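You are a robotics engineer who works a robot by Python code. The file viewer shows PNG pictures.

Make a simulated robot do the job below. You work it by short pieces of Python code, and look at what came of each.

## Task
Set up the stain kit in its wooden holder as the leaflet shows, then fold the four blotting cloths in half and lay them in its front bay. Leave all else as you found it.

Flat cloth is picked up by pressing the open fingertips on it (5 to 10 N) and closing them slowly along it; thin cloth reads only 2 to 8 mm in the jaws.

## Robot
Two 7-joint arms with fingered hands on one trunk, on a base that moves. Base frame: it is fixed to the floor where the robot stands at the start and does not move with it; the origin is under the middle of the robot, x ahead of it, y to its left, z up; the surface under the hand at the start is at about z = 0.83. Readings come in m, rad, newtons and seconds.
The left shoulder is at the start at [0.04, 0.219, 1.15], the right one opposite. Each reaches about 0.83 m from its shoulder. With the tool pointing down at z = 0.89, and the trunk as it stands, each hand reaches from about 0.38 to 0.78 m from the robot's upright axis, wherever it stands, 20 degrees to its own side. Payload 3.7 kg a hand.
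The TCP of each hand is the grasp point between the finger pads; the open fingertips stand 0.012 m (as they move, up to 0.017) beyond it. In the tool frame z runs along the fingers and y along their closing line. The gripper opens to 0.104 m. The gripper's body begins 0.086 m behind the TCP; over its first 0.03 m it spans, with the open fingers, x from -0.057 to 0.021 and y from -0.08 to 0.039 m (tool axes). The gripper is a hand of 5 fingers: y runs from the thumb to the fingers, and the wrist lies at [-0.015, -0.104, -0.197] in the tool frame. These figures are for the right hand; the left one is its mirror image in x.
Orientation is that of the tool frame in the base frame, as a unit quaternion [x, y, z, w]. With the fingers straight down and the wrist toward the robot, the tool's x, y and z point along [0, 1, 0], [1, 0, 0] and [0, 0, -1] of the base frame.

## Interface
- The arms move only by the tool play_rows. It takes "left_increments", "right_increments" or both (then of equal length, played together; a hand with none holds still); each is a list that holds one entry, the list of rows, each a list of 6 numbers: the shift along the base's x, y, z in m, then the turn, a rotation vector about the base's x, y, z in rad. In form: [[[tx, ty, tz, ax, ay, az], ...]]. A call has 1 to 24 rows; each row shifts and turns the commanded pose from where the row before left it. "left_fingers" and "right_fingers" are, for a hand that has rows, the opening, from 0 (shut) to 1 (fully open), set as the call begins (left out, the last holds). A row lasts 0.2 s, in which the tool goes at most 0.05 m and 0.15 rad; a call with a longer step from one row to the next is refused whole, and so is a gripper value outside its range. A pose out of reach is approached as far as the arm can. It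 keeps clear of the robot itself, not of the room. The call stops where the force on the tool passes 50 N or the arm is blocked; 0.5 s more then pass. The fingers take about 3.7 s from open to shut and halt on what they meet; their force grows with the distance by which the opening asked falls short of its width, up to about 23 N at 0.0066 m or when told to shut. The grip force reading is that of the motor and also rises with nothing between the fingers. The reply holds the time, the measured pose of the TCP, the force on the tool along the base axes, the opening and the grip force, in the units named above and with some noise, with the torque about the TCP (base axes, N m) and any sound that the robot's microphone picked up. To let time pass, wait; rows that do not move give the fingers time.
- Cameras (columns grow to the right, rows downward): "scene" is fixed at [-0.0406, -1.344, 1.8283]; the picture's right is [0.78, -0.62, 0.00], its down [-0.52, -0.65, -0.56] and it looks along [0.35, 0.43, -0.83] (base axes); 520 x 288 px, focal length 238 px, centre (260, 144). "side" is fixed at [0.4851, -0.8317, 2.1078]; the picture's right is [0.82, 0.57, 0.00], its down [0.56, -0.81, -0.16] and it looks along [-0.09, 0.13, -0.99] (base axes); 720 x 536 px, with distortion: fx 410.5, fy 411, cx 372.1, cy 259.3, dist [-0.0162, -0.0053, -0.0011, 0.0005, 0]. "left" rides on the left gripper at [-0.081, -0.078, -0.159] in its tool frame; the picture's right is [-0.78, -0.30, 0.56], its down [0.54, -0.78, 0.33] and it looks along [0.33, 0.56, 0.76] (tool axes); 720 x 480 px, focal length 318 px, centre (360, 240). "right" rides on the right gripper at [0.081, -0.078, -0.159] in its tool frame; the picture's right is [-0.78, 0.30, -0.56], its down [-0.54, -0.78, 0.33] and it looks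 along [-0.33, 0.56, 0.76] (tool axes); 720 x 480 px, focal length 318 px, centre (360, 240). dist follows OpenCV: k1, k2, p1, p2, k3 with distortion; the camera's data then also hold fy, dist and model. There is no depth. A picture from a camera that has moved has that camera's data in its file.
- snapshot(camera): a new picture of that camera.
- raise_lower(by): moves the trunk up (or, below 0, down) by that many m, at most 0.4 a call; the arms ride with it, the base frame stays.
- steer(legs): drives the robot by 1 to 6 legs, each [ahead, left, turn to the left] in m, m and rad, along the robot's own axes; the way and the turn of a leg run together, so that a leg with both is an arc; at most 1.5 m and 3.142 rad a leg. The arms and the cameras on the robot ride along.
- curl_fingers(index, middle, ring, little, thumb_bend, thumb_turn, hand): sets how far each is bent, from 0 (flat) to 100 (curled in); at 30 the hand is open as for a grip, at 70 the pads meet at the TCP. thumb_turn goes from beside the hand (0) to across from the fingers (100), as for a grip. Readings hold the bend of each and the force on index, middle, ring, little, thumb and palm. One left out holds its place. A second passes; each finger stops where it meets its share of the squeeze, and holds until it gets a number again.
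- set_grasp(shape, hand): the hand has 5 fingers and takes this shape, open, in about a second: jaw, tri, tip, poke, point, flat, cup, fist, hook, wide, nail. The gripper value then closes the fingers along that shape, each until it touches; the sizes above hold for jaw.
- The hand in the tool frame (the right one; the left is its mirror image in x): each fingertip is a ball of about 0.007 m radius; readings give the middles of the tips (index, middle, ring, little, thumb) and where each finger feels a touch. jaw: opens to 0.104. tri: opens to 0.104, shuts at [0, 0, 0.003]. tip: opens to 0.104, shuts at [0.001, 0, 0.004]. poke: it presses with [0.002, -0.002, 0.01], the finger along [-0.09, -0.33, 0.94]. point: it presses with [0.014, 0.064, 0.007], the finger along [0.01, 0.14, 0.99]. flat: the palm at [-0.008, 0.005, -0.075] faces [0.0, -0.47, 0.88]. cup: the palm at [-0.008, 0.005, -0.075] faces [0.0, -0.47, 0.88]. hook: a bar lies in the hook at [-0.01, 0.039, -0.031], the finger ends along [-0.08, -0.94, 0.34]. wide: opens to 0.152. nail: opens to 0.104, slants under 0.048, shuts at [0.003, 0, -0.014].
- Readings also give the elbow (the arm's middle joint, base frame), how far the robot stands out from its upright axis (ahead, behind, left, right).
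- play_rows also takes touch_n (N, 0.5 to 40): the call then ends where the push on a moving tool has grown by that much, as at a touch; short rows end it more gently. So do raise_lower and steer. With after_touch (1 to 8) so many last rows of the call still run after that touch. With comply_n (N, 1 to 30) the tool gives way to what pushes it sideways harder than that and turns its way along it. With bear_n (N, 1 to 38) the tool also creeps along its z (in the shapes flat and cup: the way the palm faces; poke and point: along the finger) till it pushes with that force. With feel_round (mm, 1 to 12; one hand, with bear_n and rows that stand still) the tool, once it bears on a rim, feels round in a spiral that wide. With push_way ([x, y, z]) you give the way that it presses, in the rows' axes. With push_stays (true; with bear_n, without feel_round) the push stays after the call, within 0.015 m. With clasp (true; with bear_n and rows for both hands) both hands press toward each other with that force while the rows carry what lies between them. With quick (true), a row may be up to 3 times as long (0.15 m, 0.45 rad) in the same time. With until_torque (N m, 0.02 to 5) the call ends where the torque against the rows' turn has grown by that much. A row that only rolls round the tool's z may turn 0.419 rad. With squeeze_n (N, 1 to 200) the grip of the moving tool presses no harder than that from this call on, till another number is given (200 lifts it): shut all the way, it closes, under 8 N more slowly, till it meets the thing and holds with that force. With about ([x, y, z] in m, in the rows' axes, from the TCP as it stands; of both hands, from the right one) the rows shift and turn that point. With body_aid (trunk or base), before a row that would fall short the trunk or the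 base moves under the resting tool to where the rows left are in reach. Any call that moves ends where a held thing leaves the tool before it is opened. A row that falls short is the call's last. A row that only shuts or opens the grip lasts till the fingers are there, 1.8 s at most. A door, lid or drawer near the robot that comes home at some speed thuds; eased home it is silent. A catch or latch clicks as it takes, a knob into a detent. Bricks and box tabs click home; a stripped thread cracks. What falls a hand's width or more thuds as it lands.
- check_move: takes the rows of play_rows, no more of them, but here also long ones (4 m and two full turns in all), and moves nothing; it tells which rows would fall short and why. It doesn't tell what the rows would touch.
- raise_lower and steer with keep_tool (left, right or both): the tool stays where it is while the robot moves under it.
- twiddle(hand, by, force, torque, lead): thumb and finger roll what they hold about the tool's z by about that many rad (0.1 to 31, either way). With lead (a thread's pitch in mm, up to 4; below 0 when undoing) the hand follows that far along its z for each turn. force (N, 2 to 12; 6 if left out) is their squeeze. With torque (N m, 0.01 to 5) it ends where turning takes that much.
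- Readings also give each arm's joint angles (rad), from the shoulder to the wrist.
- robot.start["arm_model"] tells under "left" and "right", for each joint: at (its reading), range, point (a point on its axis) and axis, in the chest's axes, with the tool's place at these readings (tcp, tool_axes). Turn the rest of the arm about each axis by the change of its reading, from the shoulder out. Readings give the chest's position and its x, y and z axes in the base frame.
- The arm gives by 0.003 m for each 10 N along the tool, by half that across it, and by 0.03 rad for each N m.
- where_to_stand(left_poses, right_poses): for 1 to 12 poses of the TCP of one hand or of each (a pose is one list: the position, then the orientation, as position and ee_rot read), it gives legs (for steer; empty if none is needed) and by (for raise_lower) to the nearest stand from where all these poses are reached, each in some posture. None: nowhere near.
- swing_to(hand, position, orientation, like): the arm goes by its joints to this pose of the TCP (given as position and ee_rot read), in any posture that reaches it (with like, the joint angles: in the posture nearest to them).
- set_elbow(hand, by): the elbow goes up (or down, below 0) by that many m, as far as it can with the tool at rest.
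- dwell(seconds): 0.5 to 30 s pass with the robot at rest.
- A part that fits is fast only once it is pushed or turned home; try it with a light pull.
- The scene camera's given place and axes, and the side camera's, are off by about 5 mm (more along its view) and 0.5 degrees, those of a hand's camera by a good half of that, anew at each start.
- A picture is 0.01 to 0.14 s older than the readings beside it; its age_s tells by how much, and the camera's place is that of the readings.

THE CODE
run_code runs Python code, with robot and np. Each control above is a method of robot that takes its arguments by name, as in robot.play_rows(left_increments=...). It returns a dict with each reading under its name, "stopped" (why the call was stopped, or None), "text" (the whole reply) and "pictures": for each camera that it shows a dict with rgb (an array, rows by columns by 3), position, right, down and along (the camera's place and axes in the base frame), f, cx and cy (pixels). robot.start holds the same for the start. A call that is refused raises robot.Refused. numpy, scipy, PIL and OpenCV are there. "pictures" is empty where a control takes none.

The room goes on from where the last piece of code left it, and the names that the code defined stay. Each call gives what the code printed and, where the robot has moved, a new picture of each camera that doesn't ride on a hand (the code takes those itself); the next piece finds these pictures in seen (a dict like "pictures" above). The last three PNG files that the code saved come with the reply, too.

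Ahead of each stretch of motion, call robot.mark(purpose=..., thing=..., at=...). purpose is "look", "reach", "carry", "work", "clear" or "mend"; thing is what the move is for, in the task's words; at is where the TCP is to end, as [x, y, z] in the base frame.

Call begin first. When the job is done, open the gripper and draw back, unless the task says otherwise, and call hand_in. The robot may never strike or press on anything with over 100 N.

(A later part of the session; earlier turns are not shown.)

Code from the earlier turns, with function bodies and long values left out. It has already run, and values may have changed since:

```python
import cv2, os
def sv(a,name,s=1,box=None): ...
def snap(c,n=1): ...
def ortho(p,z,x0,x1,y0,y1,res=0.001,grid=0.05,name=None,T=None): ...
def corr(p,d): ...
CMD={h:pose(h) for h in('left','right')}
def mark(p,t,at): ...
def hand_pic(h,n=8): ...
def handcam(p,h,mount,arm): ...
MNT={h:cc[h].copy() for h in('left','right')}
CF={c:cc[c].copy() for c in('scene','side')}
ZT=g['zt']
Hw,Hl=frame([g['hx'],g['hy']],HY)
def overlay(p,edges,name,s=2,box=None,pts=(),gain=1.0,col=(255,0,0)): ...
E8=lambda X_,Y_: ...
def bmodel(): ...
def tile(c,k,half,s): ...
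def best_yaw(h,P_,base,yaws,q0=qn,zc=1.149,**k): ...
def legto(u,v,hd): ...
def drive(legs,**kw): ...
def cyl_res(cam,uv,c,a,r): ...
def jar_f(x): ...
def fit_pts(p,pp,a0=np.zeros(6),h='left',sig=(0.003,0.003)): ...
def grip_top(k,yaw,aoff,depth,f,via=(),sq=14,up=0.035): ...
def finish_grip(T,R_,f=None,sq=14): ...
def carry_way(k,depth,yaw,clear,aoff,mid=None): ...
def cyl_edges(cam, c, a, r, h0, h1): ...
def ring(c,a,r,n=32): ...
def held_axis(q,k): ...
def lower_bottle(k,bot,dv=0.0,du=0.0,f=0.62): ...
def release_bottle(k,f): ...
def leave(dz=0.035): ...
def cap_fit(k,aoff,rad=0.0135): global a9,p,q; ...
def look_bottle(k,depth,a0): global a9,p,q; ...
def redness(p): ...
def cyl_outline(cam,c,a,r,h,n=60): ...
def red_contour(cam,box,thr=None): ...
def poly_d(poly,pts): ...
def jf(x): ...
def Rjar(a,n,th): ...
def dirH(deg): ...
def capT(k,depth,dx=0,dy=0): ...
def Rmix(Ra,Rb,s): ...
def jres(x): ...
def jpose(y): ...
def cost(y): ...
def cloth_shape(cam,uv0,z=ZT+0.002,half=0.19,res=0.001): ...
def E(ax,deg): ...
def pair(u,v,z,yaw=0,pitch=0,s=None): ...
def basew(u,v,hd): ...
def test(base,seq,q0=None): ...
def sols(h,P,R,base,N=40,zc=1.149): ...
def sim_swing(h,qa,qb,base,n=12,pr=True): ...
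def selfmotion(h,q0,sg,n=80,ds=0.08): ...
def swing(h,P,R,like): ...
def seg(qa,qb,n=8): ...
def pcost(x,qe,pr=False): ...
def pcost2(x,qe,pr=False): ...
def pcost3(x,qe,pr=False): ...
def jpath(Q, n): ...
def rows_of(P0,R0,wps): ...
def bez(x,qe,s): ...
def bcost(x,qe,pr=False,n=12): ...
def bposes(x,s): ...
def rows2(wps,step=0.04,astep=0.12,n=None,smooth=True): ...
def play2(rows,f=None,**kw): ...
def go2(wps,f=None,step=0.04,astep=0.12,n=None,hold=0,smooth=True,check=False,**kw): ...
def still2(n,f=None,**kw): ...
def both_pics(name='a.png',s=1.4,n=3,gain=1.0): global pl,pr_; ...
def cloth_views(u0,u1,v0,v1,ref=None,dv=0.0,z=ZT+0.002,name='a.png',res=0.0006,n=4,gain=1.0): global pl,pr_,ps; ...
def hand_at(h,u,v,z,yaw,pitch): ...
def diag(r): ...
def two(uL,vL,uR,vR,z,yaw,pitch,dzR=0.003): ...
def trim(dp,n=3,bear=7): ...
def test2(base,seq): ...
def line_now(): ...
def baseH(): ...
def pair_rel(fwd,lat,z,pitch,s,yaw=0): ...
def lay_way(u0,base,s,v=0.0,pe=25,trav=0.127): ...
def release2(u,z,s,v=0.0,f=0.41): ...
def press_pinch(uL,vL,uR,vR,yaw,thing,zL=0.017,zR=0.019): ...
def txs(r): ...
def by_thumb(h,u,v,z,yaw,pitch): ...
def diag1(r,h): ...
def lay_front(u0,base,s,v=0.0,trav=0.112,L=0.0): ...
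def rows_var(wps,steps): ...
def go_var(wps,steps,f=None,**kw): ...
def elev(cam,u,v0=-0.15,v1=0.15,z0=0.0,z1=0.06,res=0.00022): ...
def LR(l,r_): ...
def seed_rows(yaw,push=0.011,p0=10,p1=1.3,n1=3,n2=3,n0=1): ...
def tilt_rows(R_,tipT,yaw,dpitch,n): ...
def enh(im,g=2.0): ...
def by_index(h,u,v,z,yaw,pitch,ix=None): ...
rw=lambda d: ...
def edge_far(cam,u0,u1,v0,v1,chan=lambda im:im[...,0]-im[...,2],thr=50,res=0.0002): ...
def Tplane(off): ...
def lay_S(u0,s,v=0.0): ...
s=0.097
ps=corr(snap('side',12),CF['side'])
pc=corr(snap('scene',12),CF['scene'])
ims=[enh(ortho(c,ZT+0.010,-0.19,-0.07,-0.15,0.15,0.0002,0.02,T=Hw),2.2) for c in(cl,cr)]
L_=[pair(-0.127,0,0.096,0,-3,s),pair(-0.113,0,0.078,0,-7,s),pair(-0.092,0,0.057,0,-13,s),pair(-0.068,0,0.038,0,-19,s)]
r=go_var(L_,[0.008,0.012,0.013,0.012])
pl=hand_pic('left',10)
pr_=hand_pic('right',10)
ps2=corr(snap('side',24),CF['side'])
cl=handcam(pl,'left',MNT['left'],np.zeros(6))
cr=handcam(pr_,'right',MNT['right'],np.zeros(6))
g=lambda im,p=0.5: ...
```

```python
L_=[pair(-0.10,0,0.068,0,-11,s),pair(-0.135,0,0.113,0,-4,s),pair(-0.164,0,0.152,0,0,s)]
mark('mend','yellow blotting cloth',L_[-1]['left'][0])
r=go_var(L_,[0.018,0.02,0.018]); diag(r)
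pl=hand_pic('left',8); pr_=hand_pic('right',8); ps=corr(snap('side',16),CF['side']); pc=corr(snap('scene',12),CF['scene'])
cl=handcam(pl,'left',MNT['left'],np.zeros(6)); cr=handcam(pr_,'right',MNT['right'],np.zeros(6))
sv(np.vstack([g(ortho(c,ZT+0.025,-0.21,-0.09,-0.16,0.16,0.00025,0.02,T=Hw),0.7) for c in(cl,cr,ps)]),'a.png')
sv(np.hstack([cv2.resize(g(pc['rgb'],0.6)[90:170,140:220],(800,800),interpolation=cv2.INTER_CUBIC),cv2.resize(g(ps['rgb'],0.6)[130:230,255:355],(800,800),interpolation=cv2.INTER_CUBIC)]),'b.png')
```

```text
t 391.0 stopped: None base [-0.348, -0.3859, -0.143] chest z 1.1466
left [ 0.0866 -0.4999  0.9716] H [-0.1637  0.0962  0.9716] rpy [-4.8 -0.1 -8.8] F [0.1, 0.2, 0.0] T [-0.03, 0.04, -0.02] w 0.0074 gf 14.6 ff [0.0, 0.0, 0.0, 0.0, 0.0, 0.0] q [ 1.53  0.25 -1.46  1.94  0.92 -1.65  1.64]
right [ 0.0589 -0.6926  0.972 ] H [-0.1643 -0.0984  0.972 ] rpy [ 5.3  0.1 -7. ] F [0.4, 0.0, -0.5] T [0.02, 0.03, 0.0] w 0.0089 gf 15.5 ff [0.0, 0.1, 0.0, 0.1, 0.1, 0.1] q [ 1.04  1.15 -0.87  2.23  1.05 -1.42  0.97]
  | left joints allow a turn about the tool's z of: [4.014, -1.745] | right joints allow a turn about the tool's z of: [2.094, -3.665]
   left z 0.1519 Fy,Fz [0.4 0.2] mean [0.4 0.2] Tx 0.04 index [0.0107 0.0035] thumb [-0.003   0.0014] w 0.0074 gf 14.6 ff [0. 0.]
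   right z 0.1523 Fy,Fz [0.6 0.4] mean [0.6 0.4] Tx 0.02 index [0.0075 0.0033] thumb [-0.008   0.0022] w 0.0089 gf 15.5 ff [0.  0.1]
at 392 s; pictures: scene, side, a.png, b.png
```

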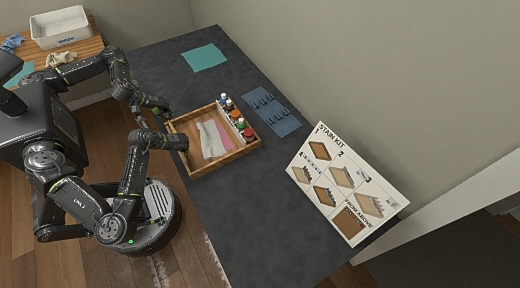

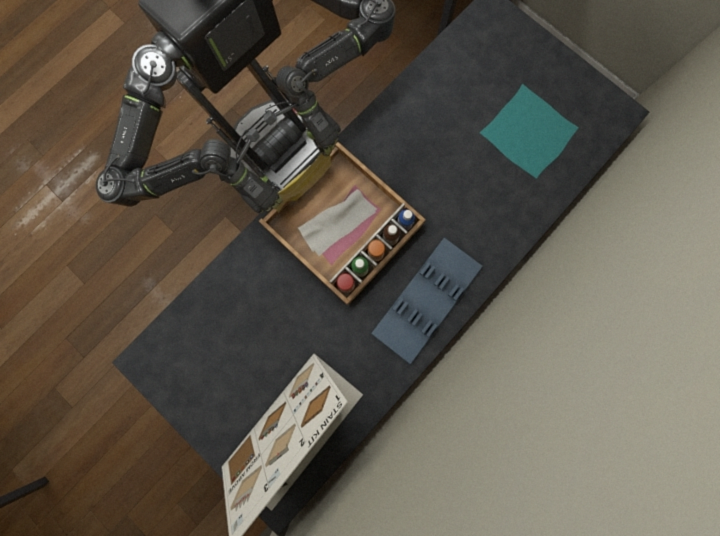

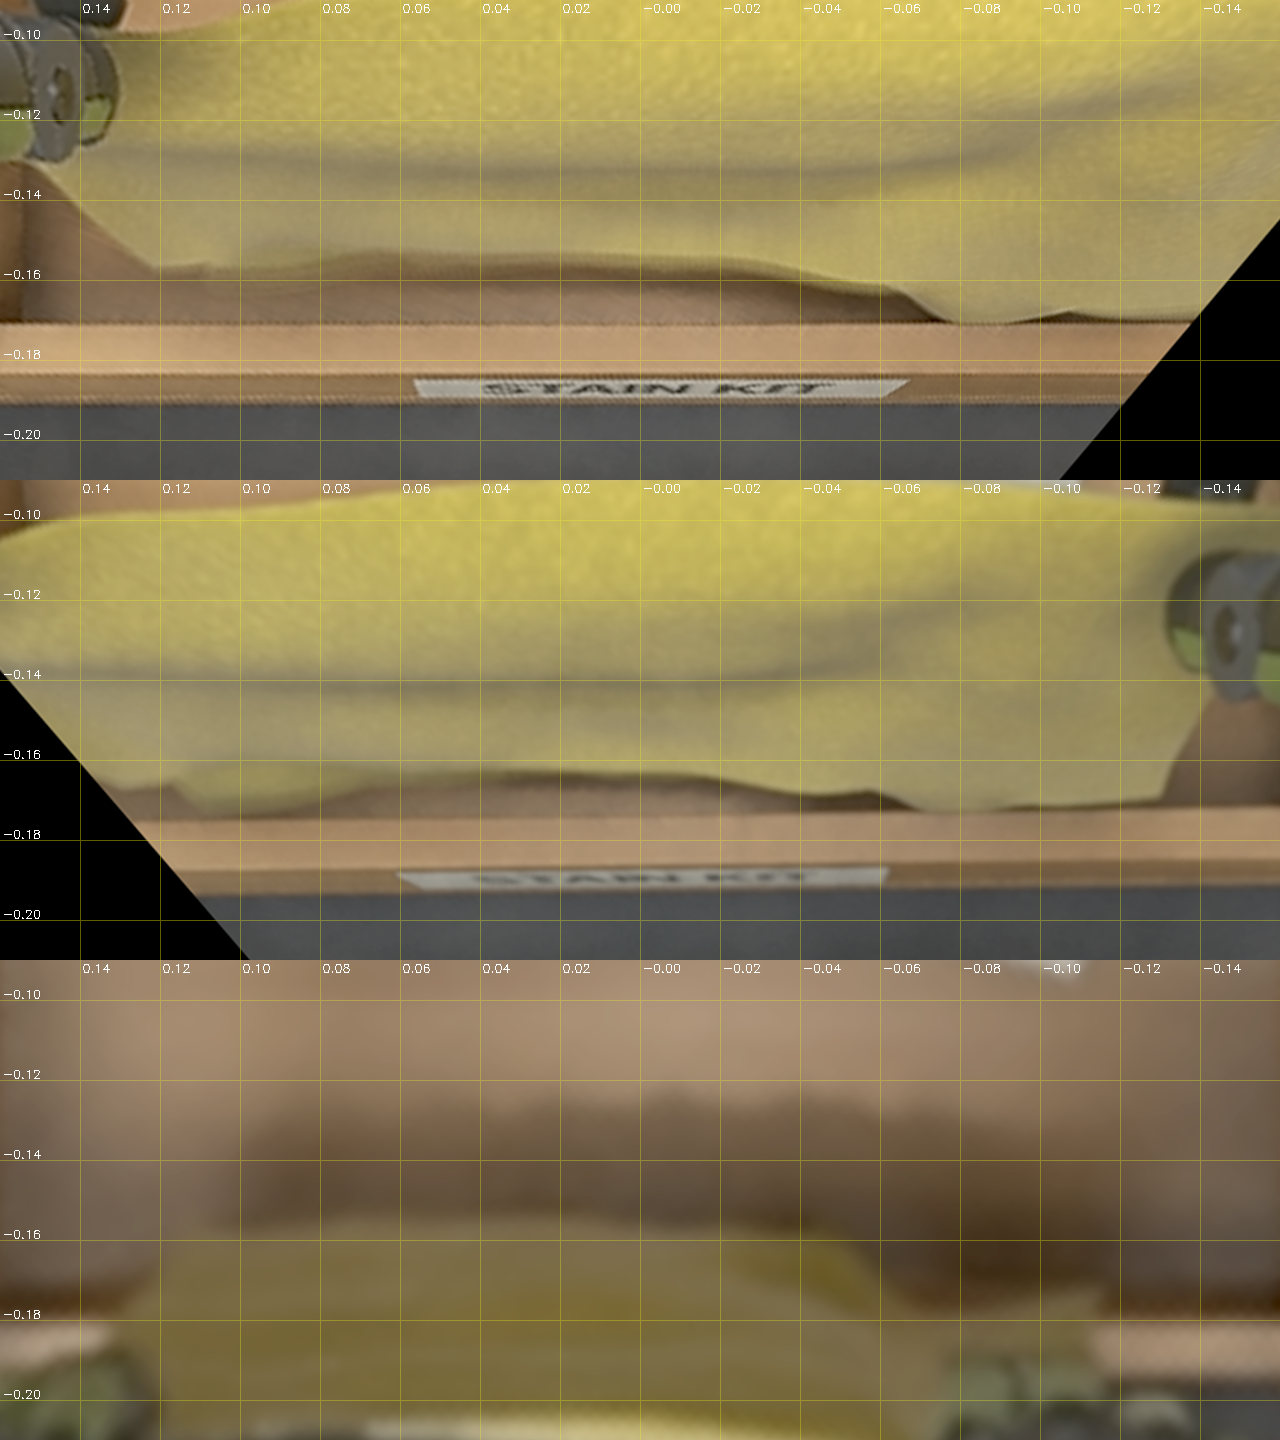

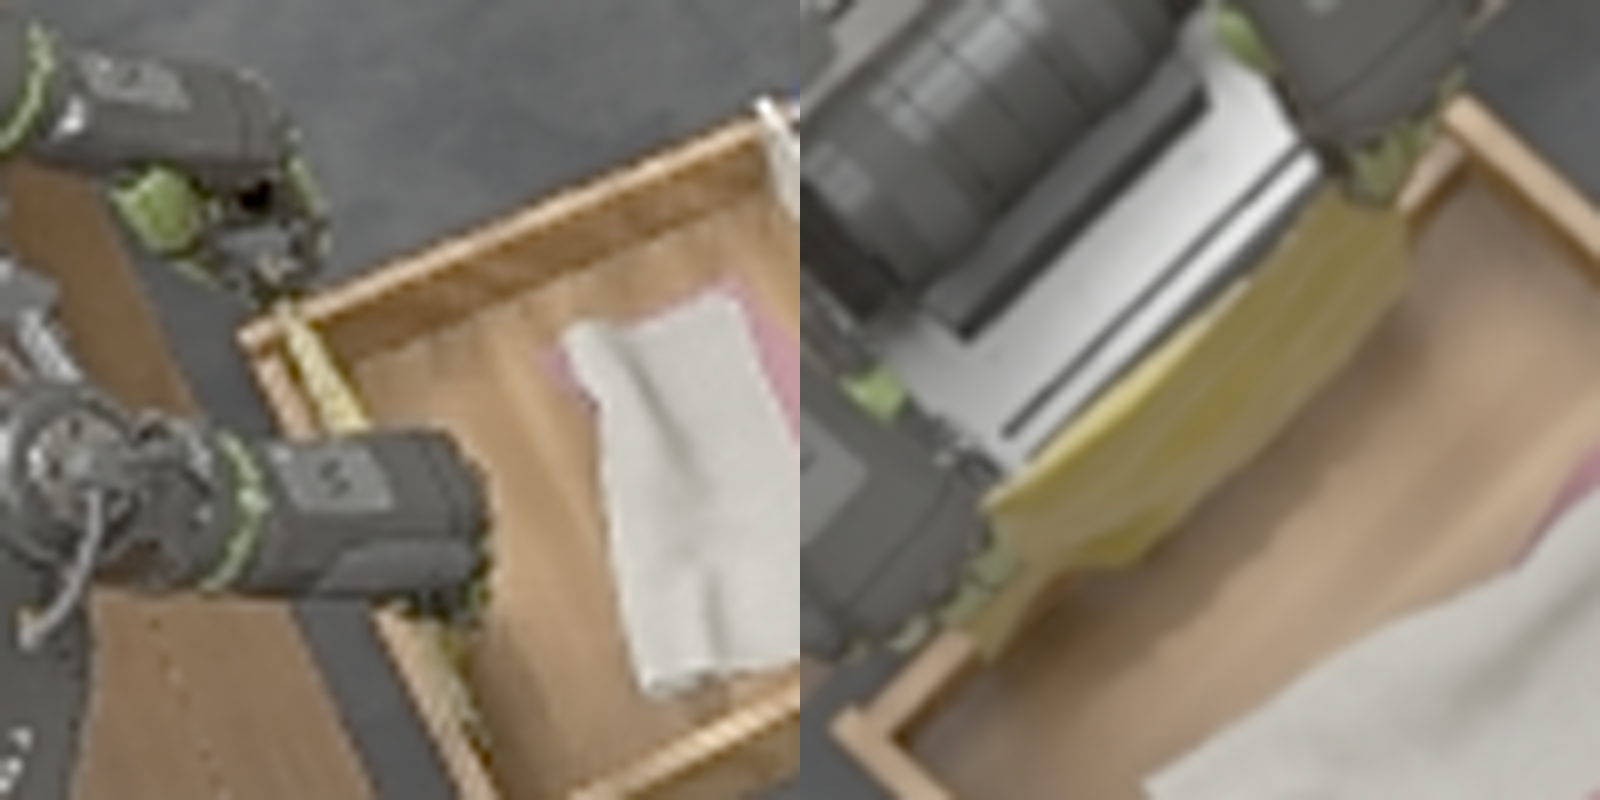

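```python
PW=[(-0.172,0.176,0),(-0.204,0.176,2),(-0.209,0.152,2),(-0.190,0.134,1),(-0.150,0.120,-2),(-0.110,0.095,-8),(-0.080,0.066,-14),(-0.058,0.042,-19)]
L_=[pair(u,0,z,0,p_,s) for u,z,p_ in PW]
test2(basew(-0.61,0.149,0),[('c',dict(CMD))]+[(str(i),w) for i,w in enumerate(L_)])
rows=rows_var(L_,[0.02,0.02,0.018,0.016,0.016,0.016,0.015,0.014]); print(len(rows['left']))
print(robot.check_move(left_increments=[rows['left']],right_increments=[rows['right']])['text'])
```

```text
left c e0.000 m0.53 q4 1.90 elz 0.38 | 0 e0.000 m0.54 q4 1.92 elz 0.40 | 1 e0.000 m0.47 q4 2.04 elz 0.42 | 2 e0.000 m0.45 q4 2.06 elz 0.40 | 3 e0.000 m0.47 q4 2.00 elz 0.38 | 4 e0.000 m0.56 q4 1.83 elz 0.35 | 5 e0.000 m0.60 q4 1.59 elz 0.32 | 6 e0.000 m0.55 q4 1.35 elz 0.30 | 7 e0.000 m0.47 q4 1.11 elz 0.28
right c e0.000 m0.30 q4 2.21 elz 0.29 | 0 e0.000 m0.28 q4 2.23 elz 0.31 | 1 e0.000 m0.14 q4 2.37 elz 0.32 | 2 e0.000 m0.12 q4 2.40 elz 0.31 | 3 e0.000 m0.14 q4 2.32 elz 0.30 | 4 e0.000 m0.24 q4 2.13 elz 0.29 | 5 e0.000 m0.44 q4 1.88 elz 0.28 | 6 e0.000 m0.69 q4 1.64 elz 0.27 | 7 e0.000 m0.75 q4 1.42 elz 0.27
18
every row is in reach
left fingertips at the last pose, as now bent (base frame): [[0.199, -0.517, 0.856], [0.21, -0.503, 0.917], [0.213, -0.487, 0.923], [0.214, -0.475, 0.927], [0.188, -0.514, 0.861]]
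right fingertips at the last pose, as now bent (base frame): [[0.17, -0.704, 0.857], [0.179, -0.724, 0.916], [0.177, -0.74, 0.922], [0.175, -0.752, 0.926], [0.156, -0.704, 0.862]]
at 392 s; pictures: scene, side
```

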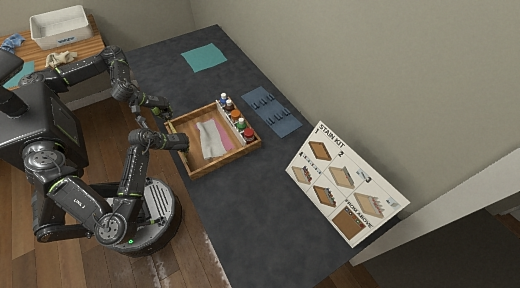

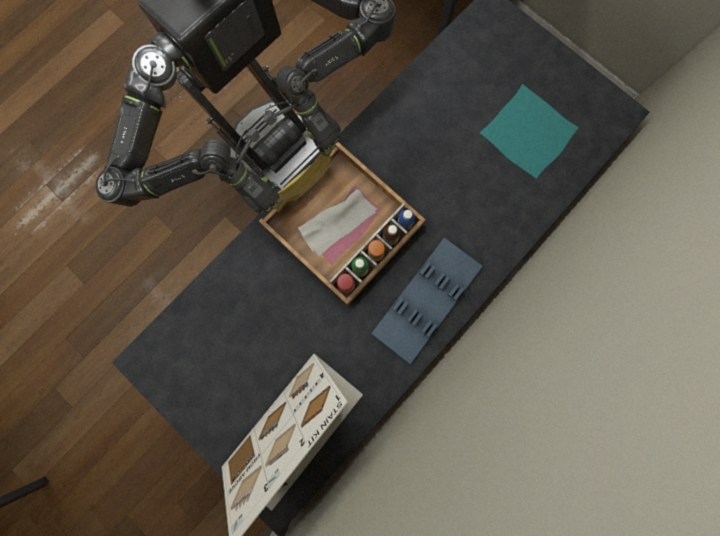

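```python
PW=[(-0.172,0.176,-1),(-0.204,0.176,-3),(-0.210,0.152,-3),(-0.190,0.134,-3),(-0.150,0.120,-4),(-0.110,0.095,-8),(-0.080,0.066,-14),(-0.058,0.042,-19)]
L_=[pair(u,0,z,0,p_,s) for u,z,p_ in PW]
mark('carry','yellow blotting cloth',L_[-1]['left'][0])
r=go_var(L_,[0.02,0.02,0.016,0.015,0.015,0.015,0.014,0.013]); diag(r)
both_pics('b.png')
cloth_views(-0.21,0.09,-0.18,0.18,z=ZT+0.010)
```

```text
t 395.9 stopped: None base [-0.348, -0.3859, -0.143] chest z 1.1466
left [ 0.1909 -0.5147  0.8618] H [-0.0584  0.0961  0.8618] rpy [-5.4 18.9 -9.1] F [-0.4, 0.7, -0.1] T [-0.11, -0.05, -0.01] w 0.0074 gf 15.0 ff [0.1, 0.0, 0.0, 0.0, 0.0, 0.1] q [ 1.37  0.11 -1.47  1.18  1.11 -1.35  1.12]
right [ 0.1647 -0.7069  0.8616] H [-0.0576 -0.0979  0.8616] rpy [ 5.7 18.8 -6.6] F [-0.3, -0.2, -0.2] T [0.04, -0.06, 0.0] w 0.0089 gf 15.3 ff [0.1, 0.1, 0.1, 0.1, 0.0, 0.0] q [ 1.09  0.74 -1.02  1.46  1.09 -1.42  0.6 ]
  | left joints allow a turn about the tool's z of: [1.396, -0.873] | right joints allow a turn about the tool's z of: [1.92, -1.396]
   left z 0.0421 Fy,Fz [-0.1  0.3] mean [-0.1  0.3] Tx -0.06 index [0.0107 0.0035] thumb [-0.003   0.0014] w 0.0074 gf 15.0 ff [0.1 0. ]
   right z 0.0419 Fy,Fz [-0.   0.1] mean [-0.   0.1] Tx -0.06 index [0.0075 0.0033] thumb [-0.008   0.0022] w 0.0089 gf 15.3 ff [0.1 0. ]
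at 396 s; pictures: scene, side, b.png, a.png
```

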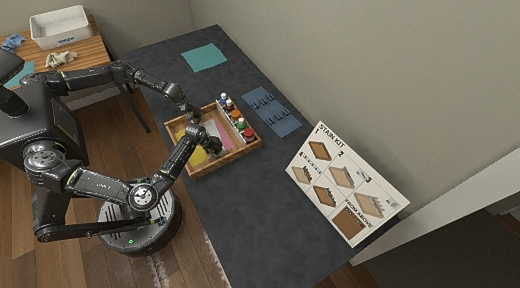

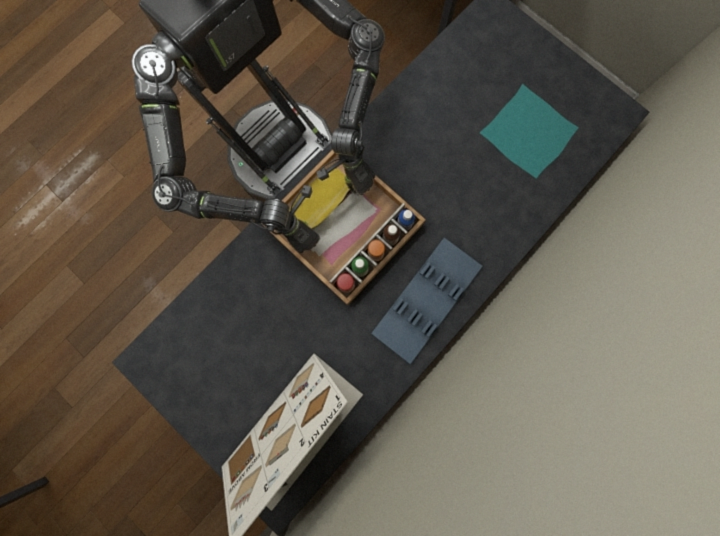

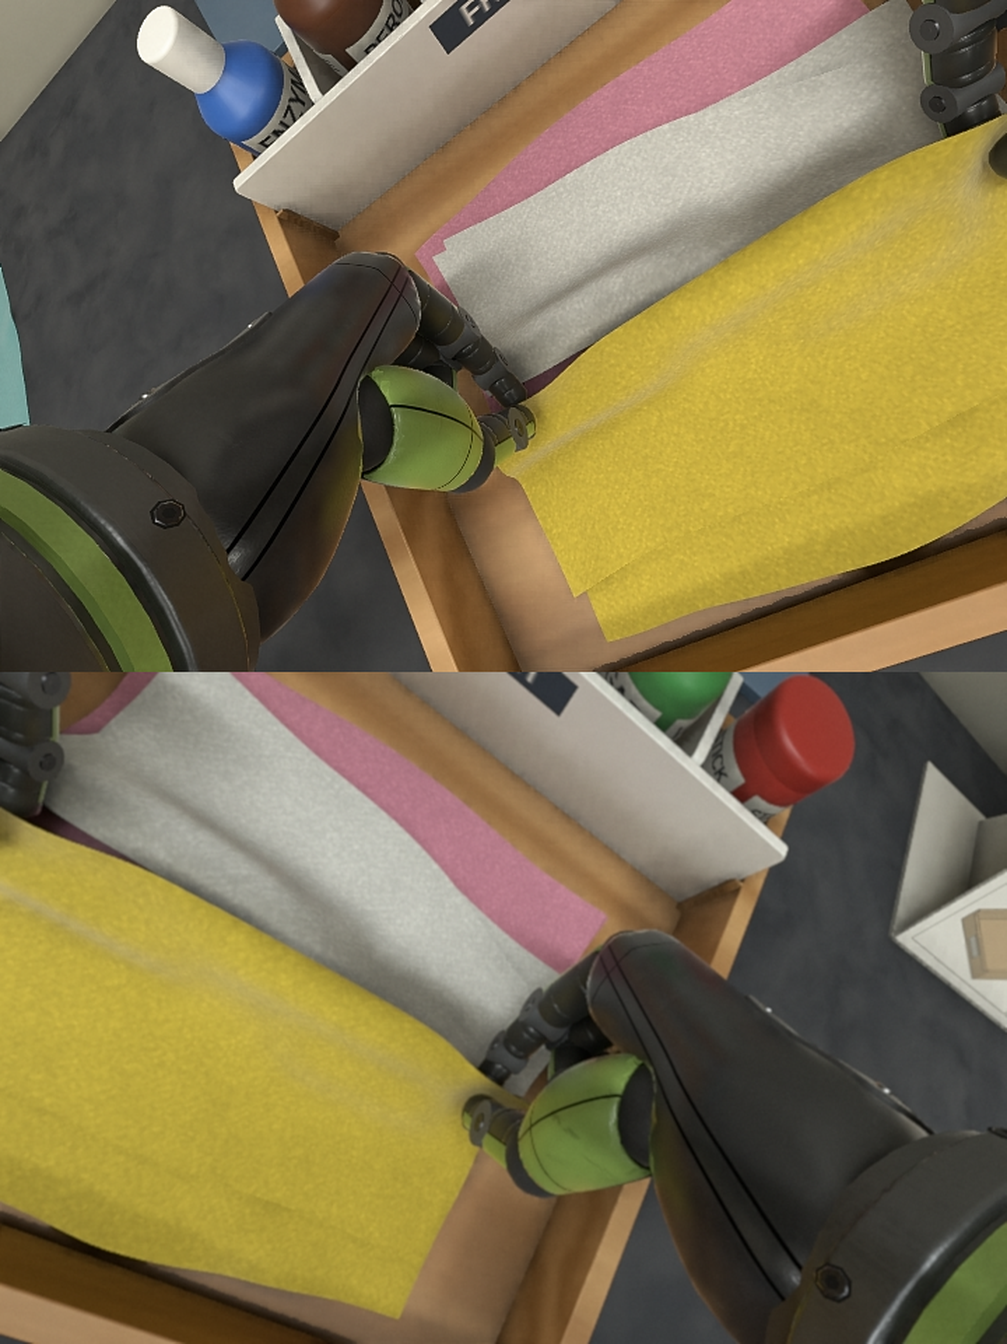

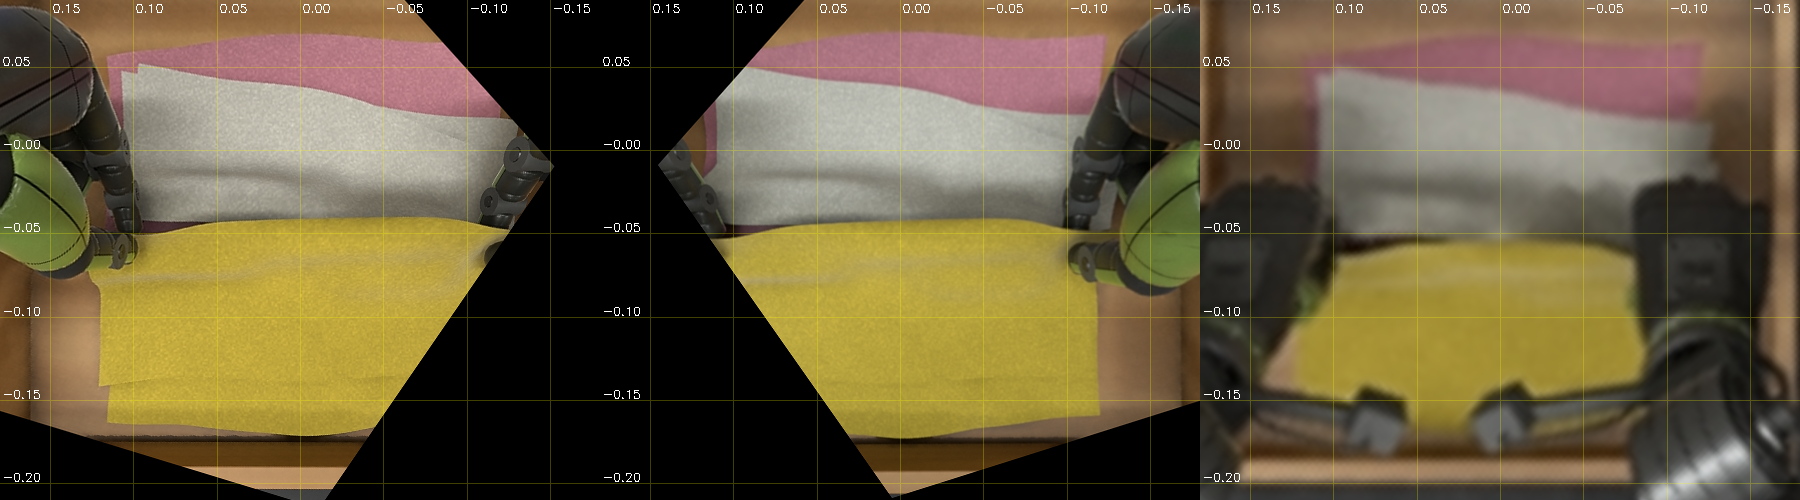

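```python
PW=[(-0.083,0.074,-12),(-0.116,0.108,-5),(-0.157,0.112,-2)]
L_=[pair(u,0,z,0,p_,s) for u,z,p_ in PW]
mark('work','yellow blotting cloth',pair(-0.08,0,0.04,0,-19,s)['left'][0])
r=go_var(L_,[0.018,0.018,0.014]); diag(r)
both_pics('b.png')
pl=hand_pic('left',8); pr_=hand_pic('right',8); ps=corr(snap('side',16),CF['side'])
cl=handcam(pl,'left',MNT['left'],np.zeros(6)); cr=handcam(pr_,'right',MNT['right'],np.zeros(6))
sv(np.vstack([enh(g(ortho(c,ZT+0.011,-0.20,-0.09,-0.16,0.16,0.00025,0.02,T=Hw),0.7),2) for c in(cl,cr,ps)]),'a.png')
```

```text
t 398.1 stopped: None base [-0.348, -0.3859, -0.143] chest z 1.1461
left [ 0.0934 -0.5015  0.9317] H [-0.1568  0.0956  0.9317] rpy [-5.1  2.  -9.1] F [-0.6, 0.0, -0.4] T [-0.02, -0.09, 0.02] w 0.0074 gf 15.3 ff [0.0, 0.0, 0.0, 0.0, 0.1, 0.0] q [ 1.47  0.26 -1.52  1.89  0.87 -1.57  1.63]
right [ 0.0668 -0.6936  0.9315] H [-0.1564 -0.0983  0.9315] rpy [ 5.4  2.  -6.9] F [-0.4, -0.1, -0.4] T [0.03, -0.08, 0.0] w 0.0089 gf 15.2 ff [0.0, 0.1, 0.0, 0.0, 0.1, 0.0] q [ 0.97  1.13 -0.92  2.17  0.98 -1.35  0.96]
  | left joints allow a turn about the tool's z of: [3.84, -2.094] | right joints allow a turn about the tool's z of: [2.094, -3.665]
   left z 0.112 Fy,Fz [-0.2  0.6] mean [-0.2  0.6] Tx -0.09 index [0.0107 0.0035] thumb [-0.003   0.0014] w 0.0074 gf 15.3 ff [0.  0.1]
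   right z 0.1118 Fy,Fz [-0.2  0.3] mean [-0.2  0.3] Tx -0.08 index [0.0075 0.0033] thumb [-0.008   0.0022] w 0.0089 gf 15.2 ff [0.  0.1]
at 399 s; pictures: scene, side, b.png, a.png
```

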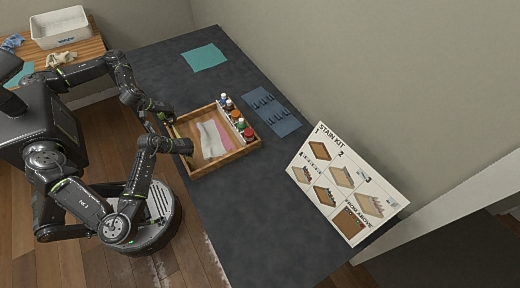

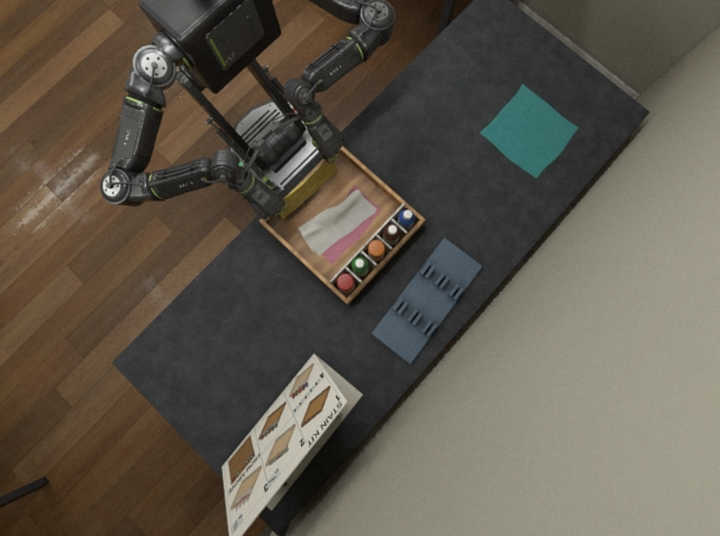

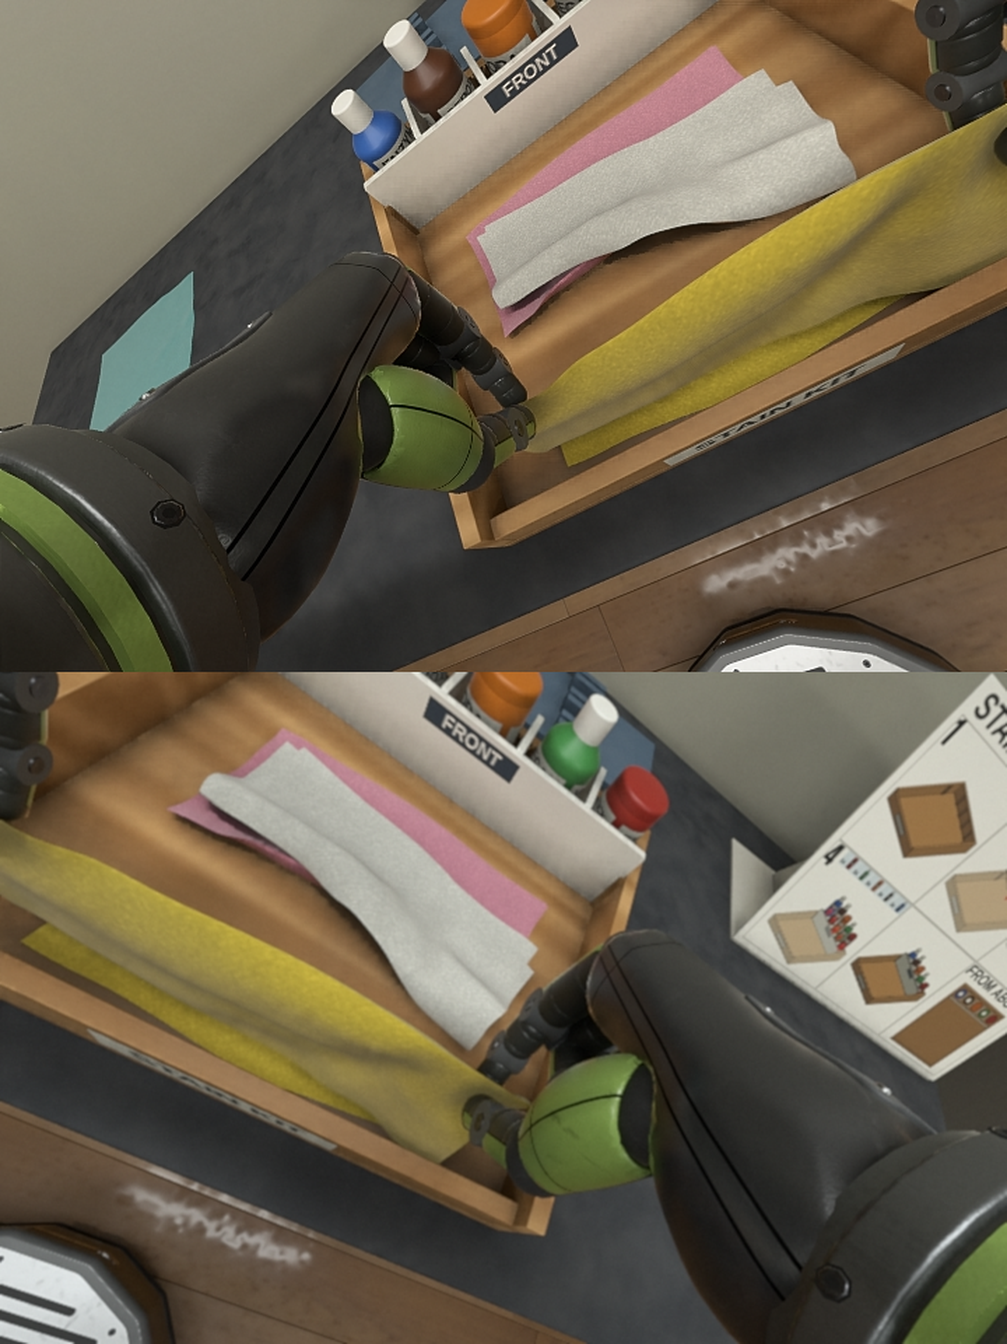

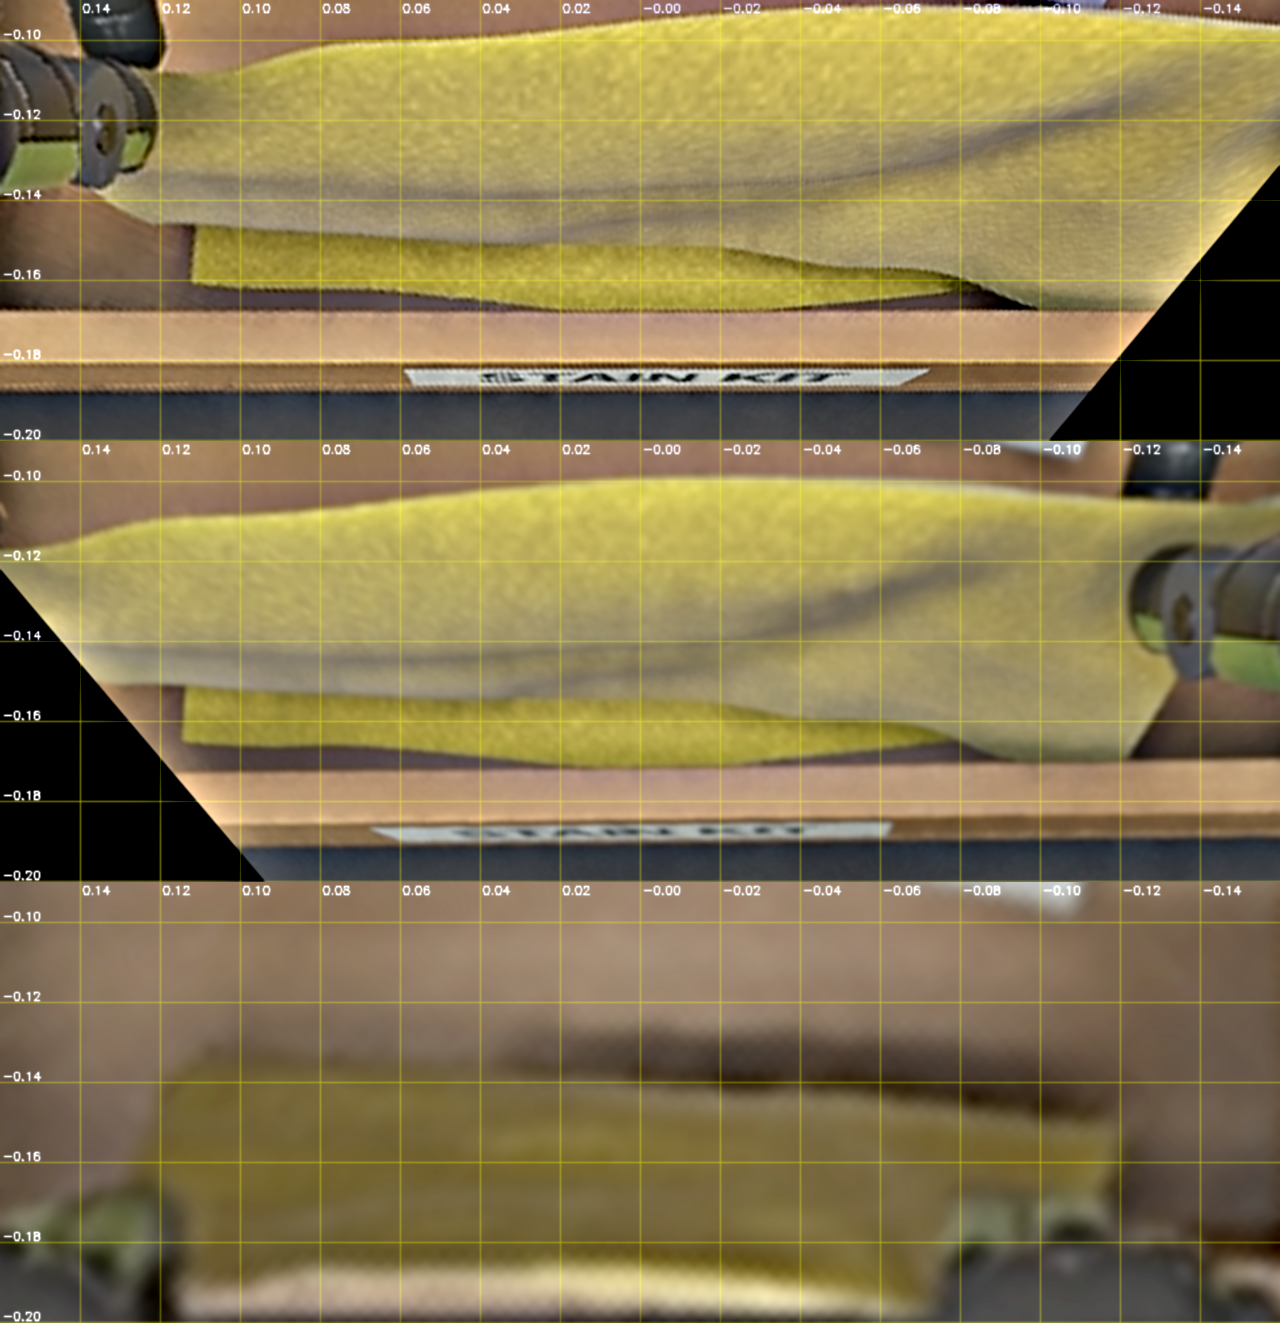

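```python
def lr(uL,zL,uR,zR,p_,s=s):
    yw=np.degrees(np.arctan2(-(uL-uR),2*s))
    return {'left':hand_at('left',uL,s,zL,yw,p_),'right':hand_at('right',uR,-s,zR,yw,p_)}
L_=[lr(-0.171,0.113,-0.159,0.111,-2),lr(-0.168,0.107,-0.156,0.103,-2),lr(-0.145,0.098,-0.138,0.093,-4),lr(-0.122,0.079,-0.119,0.076,-9),lr(-0.100,0.059,-0.099,0.057,-15),lr(-0.077,0.040,-0.077,0.040,-20)]
mark('work','yellow blotting cloth',L_[-1]['left'][0])
r=go_var(L_,[0.007,0.005,0.010,0.013,0.013,0.012]); diag(r)
both_pics('b.png')
cloth_views(-0.21,0.09,-0.18,0.18,z=ZT+0.011)
```

```text
t 402.1 stopped: None base [-0.348, -0.3859, -0.143] chest z 1.1452
left [ 0.1727 -0.512   0.8595] H [-0.0768  0.0962  0.8595] rpy [-5.1 19.8 -9.1] F [-0.3, 0.1, 0.0] T [-0.03, -0.04, 0.01] w 0.0074 gf 14.6 ff [0.0, 0.0, 0.1, 0.0, 0.1, 0.1] q [ 1.37  0.14 -1.48  1.26  1.12 -1.37  1.18]
right [ 0.1447 -0.7051  0.8594] H [-0.0776 -0.0989  0.8594] rpy [ 5.7 19.8 -6.7] F [-0.3, 0.2, -0.3] T [-0.03, -0.06, -0.02] w 0.0089 gf 14.2 ff [0.0, 0.1, 0.0, 0.0, 0.1, 0.0] q [ 1.06  0.78 -1.02  1.54  1.1  -1.44  0.65]
  | left joints allow a turn about the tool's z of: [1.571, -1.047] | right joints allow a turn about the tool's z of: [1.92, -1.571]
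   left z 0.0398 Fy,Fz [0.1 0.2] mean [0.1 0.2] Tx -0.04 index [0.0107 0.0035] thumb [-0.003   0.0014] w 0.0074 gf 14.6 ff [0.  0.1]
   right z 0.0397 Fy,Fz [-0.   0.2] mean [-0.   0.2] Tx -0.08 index [0.0075 0.0033] thumb [-0.008   0.0022] w 0.0089 gf 14.2 ff [0.  0.1]
at 402 s; pictures: scene, side, b.png, a.png
```

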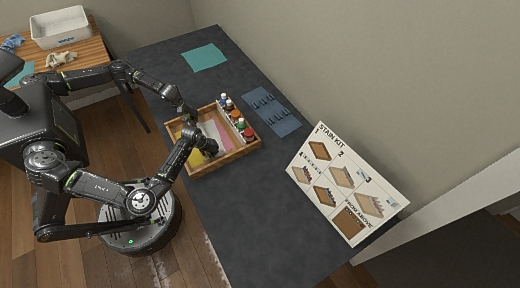

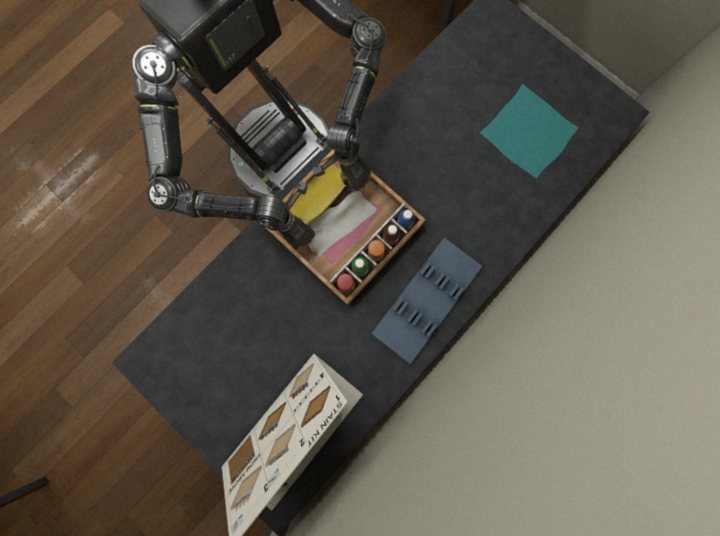

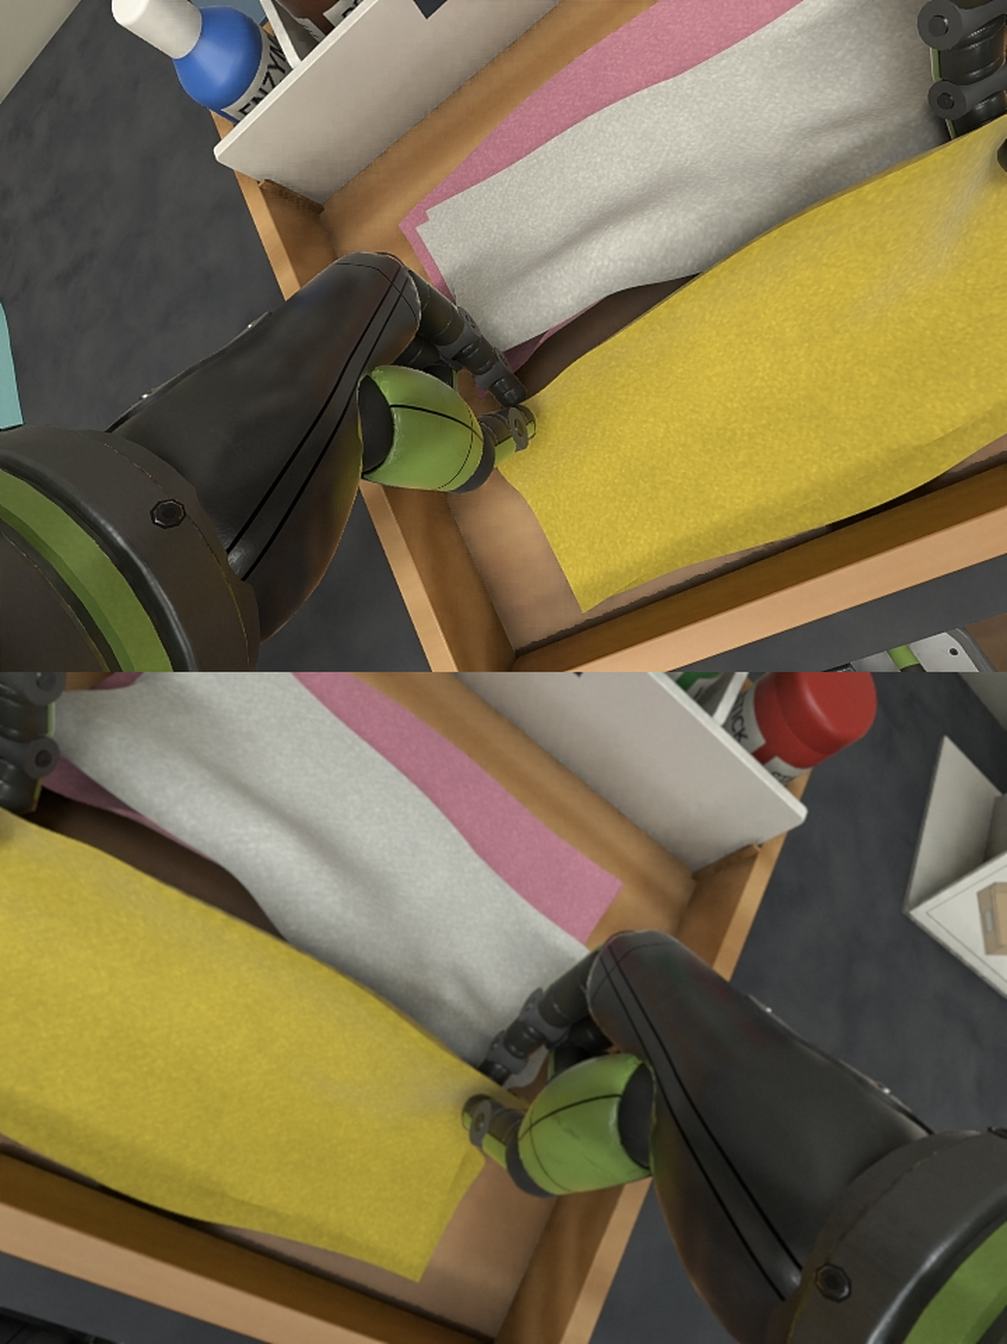

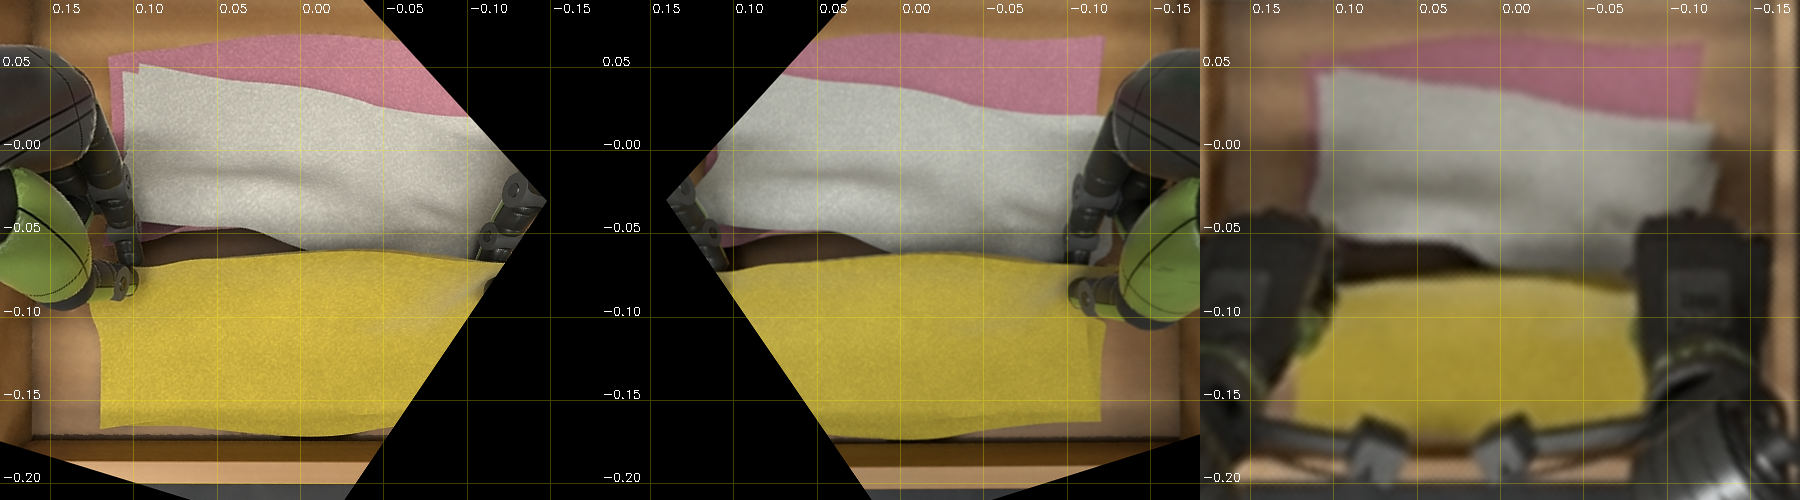

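```python
L_=[pair(-0.070,0,0.043,0,-20,s),pair(-0.045,0,0.058,0,-19,s),pair(-0.040,0,0.105,0,-10,s)]
mark('clear','yellow blotting cloth',L_[-1]['left'][0])
r=go2(L_[:1],f=0.3,n=5,smooth=False); diag(r)
r=go_var(L_[1:],[0.010,0.02]); diag(r)
both_pics('b.png')
cloth_views(-0.21,0.09,-0.18,0.18,z=ZT+0.011)
```

```text
t 403.7 stopped: None base [-0.348, -0.3859, -0.143] chest z 1.1452
left [ 0.1796 -0.5134  0.863 ] H [-0.0698  0.0958  0.863 ] rpy [-5.1 19.8 -9.1] F [-0.3, 0.0, -0.2] T [-0.01, -0.05, 0.01] w 0.0289 gf 0.0 ff [0.1, 0.0, 0.0, 0.0, 0.0, 0.1] q [ 1.38  0.12 -1.48  1.23  1.13 -1.37  1.15]
right [ 0.1523 -0.706   0.8622] H [-0.07   -0.0987  0.8622] rpy [ 5.6 19.8 -6.8] F [-0.2, -0.2, -0.2] T [0.05, -0.03, 0.0] w 0.0311 gf 0.1 ff [0.0, 0.0, 0.0, 0.1, 0.0, 0.1] q [ 1.08  0.77 -1.01  1.51  1.1  -1.44  0.63]
  | left joints allow a turn about the tool's z of: [1.571, -1.047] | right joints allow a turn about the tool's z of: [1.92, -1.571]
   left z 0.0433 Fy,Fz [0.2 0.4] mean [0.2 0.4] Tx -0.05 index [0.0234 0.0042] thumb [-0.0239  0.004 ] w 0.0289 gf 0.0 ff [0.1 0. ]
   right z 0.0425 Fy,Fz [0.1 0.1] mean [0.1 0.1] Tx -0.03 index [0.0236 0.0036] thumb [-0.0237  0.0035] w 0.0311 gf 0.1 ff [0. 0.]
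t 405.5 stopped: None base [-0.348, -0.3859, -0.143] chest z 1.1466
left [ 0.2094 -0.5172  0.925 ] H [-0.0397  0.0962  0.925 ] rpy [-5.2 10.  -9.2] F [-0.5, 0.2, 0.1] T [-0.03, -0.06, 0.01] w 0.0289 gf 0.1 ff [0.0, 0.1, 0.0, 0.0, 0.0, 0.0] q [ 1.48  0.14 -1.47  1.29  1.06 -1.36  1.19]
right [ 0.1823 -0.7103  0.9244] H [-0.0397 -0.0988  0.9244] rpy [ 5.  10.  -6.9] F [-0.2, 0.1, -0.2] T [0.01, -0.04, -0.03] w 0.0311 gf 0.0 ff [0.1, 0.1, 0.0, 0.0, 0.0, 0.0] q [ 1.17  0.79 -1.    1.56  1.06 -1.41  0.65]
  | left joints allow a turn about the tool's z of: [1.571, -1.047] | right joints allow a turn about the tool's z of: [2.094, -1.571]
   left z 0.1053 Fy,Fz [-0.2  0.1] mean [-0.2  0.1] Tx -0.06 index [0.0234 0.0042] thumb [-0.0239  0.004 ] w 0.0289 gf 0.1 ff [0. 0.]
   right z 0.1047 Fy,Fz [0.  0.1] mean [0.  0.1] Tx -0.05 index [0.0236 0.0036] thumb [-0.0237  0.0035] w 0.0311 gf 0.0 ff [0.1 0. ]
at 406 s; pictures: scene, side, b.png, a.png
```

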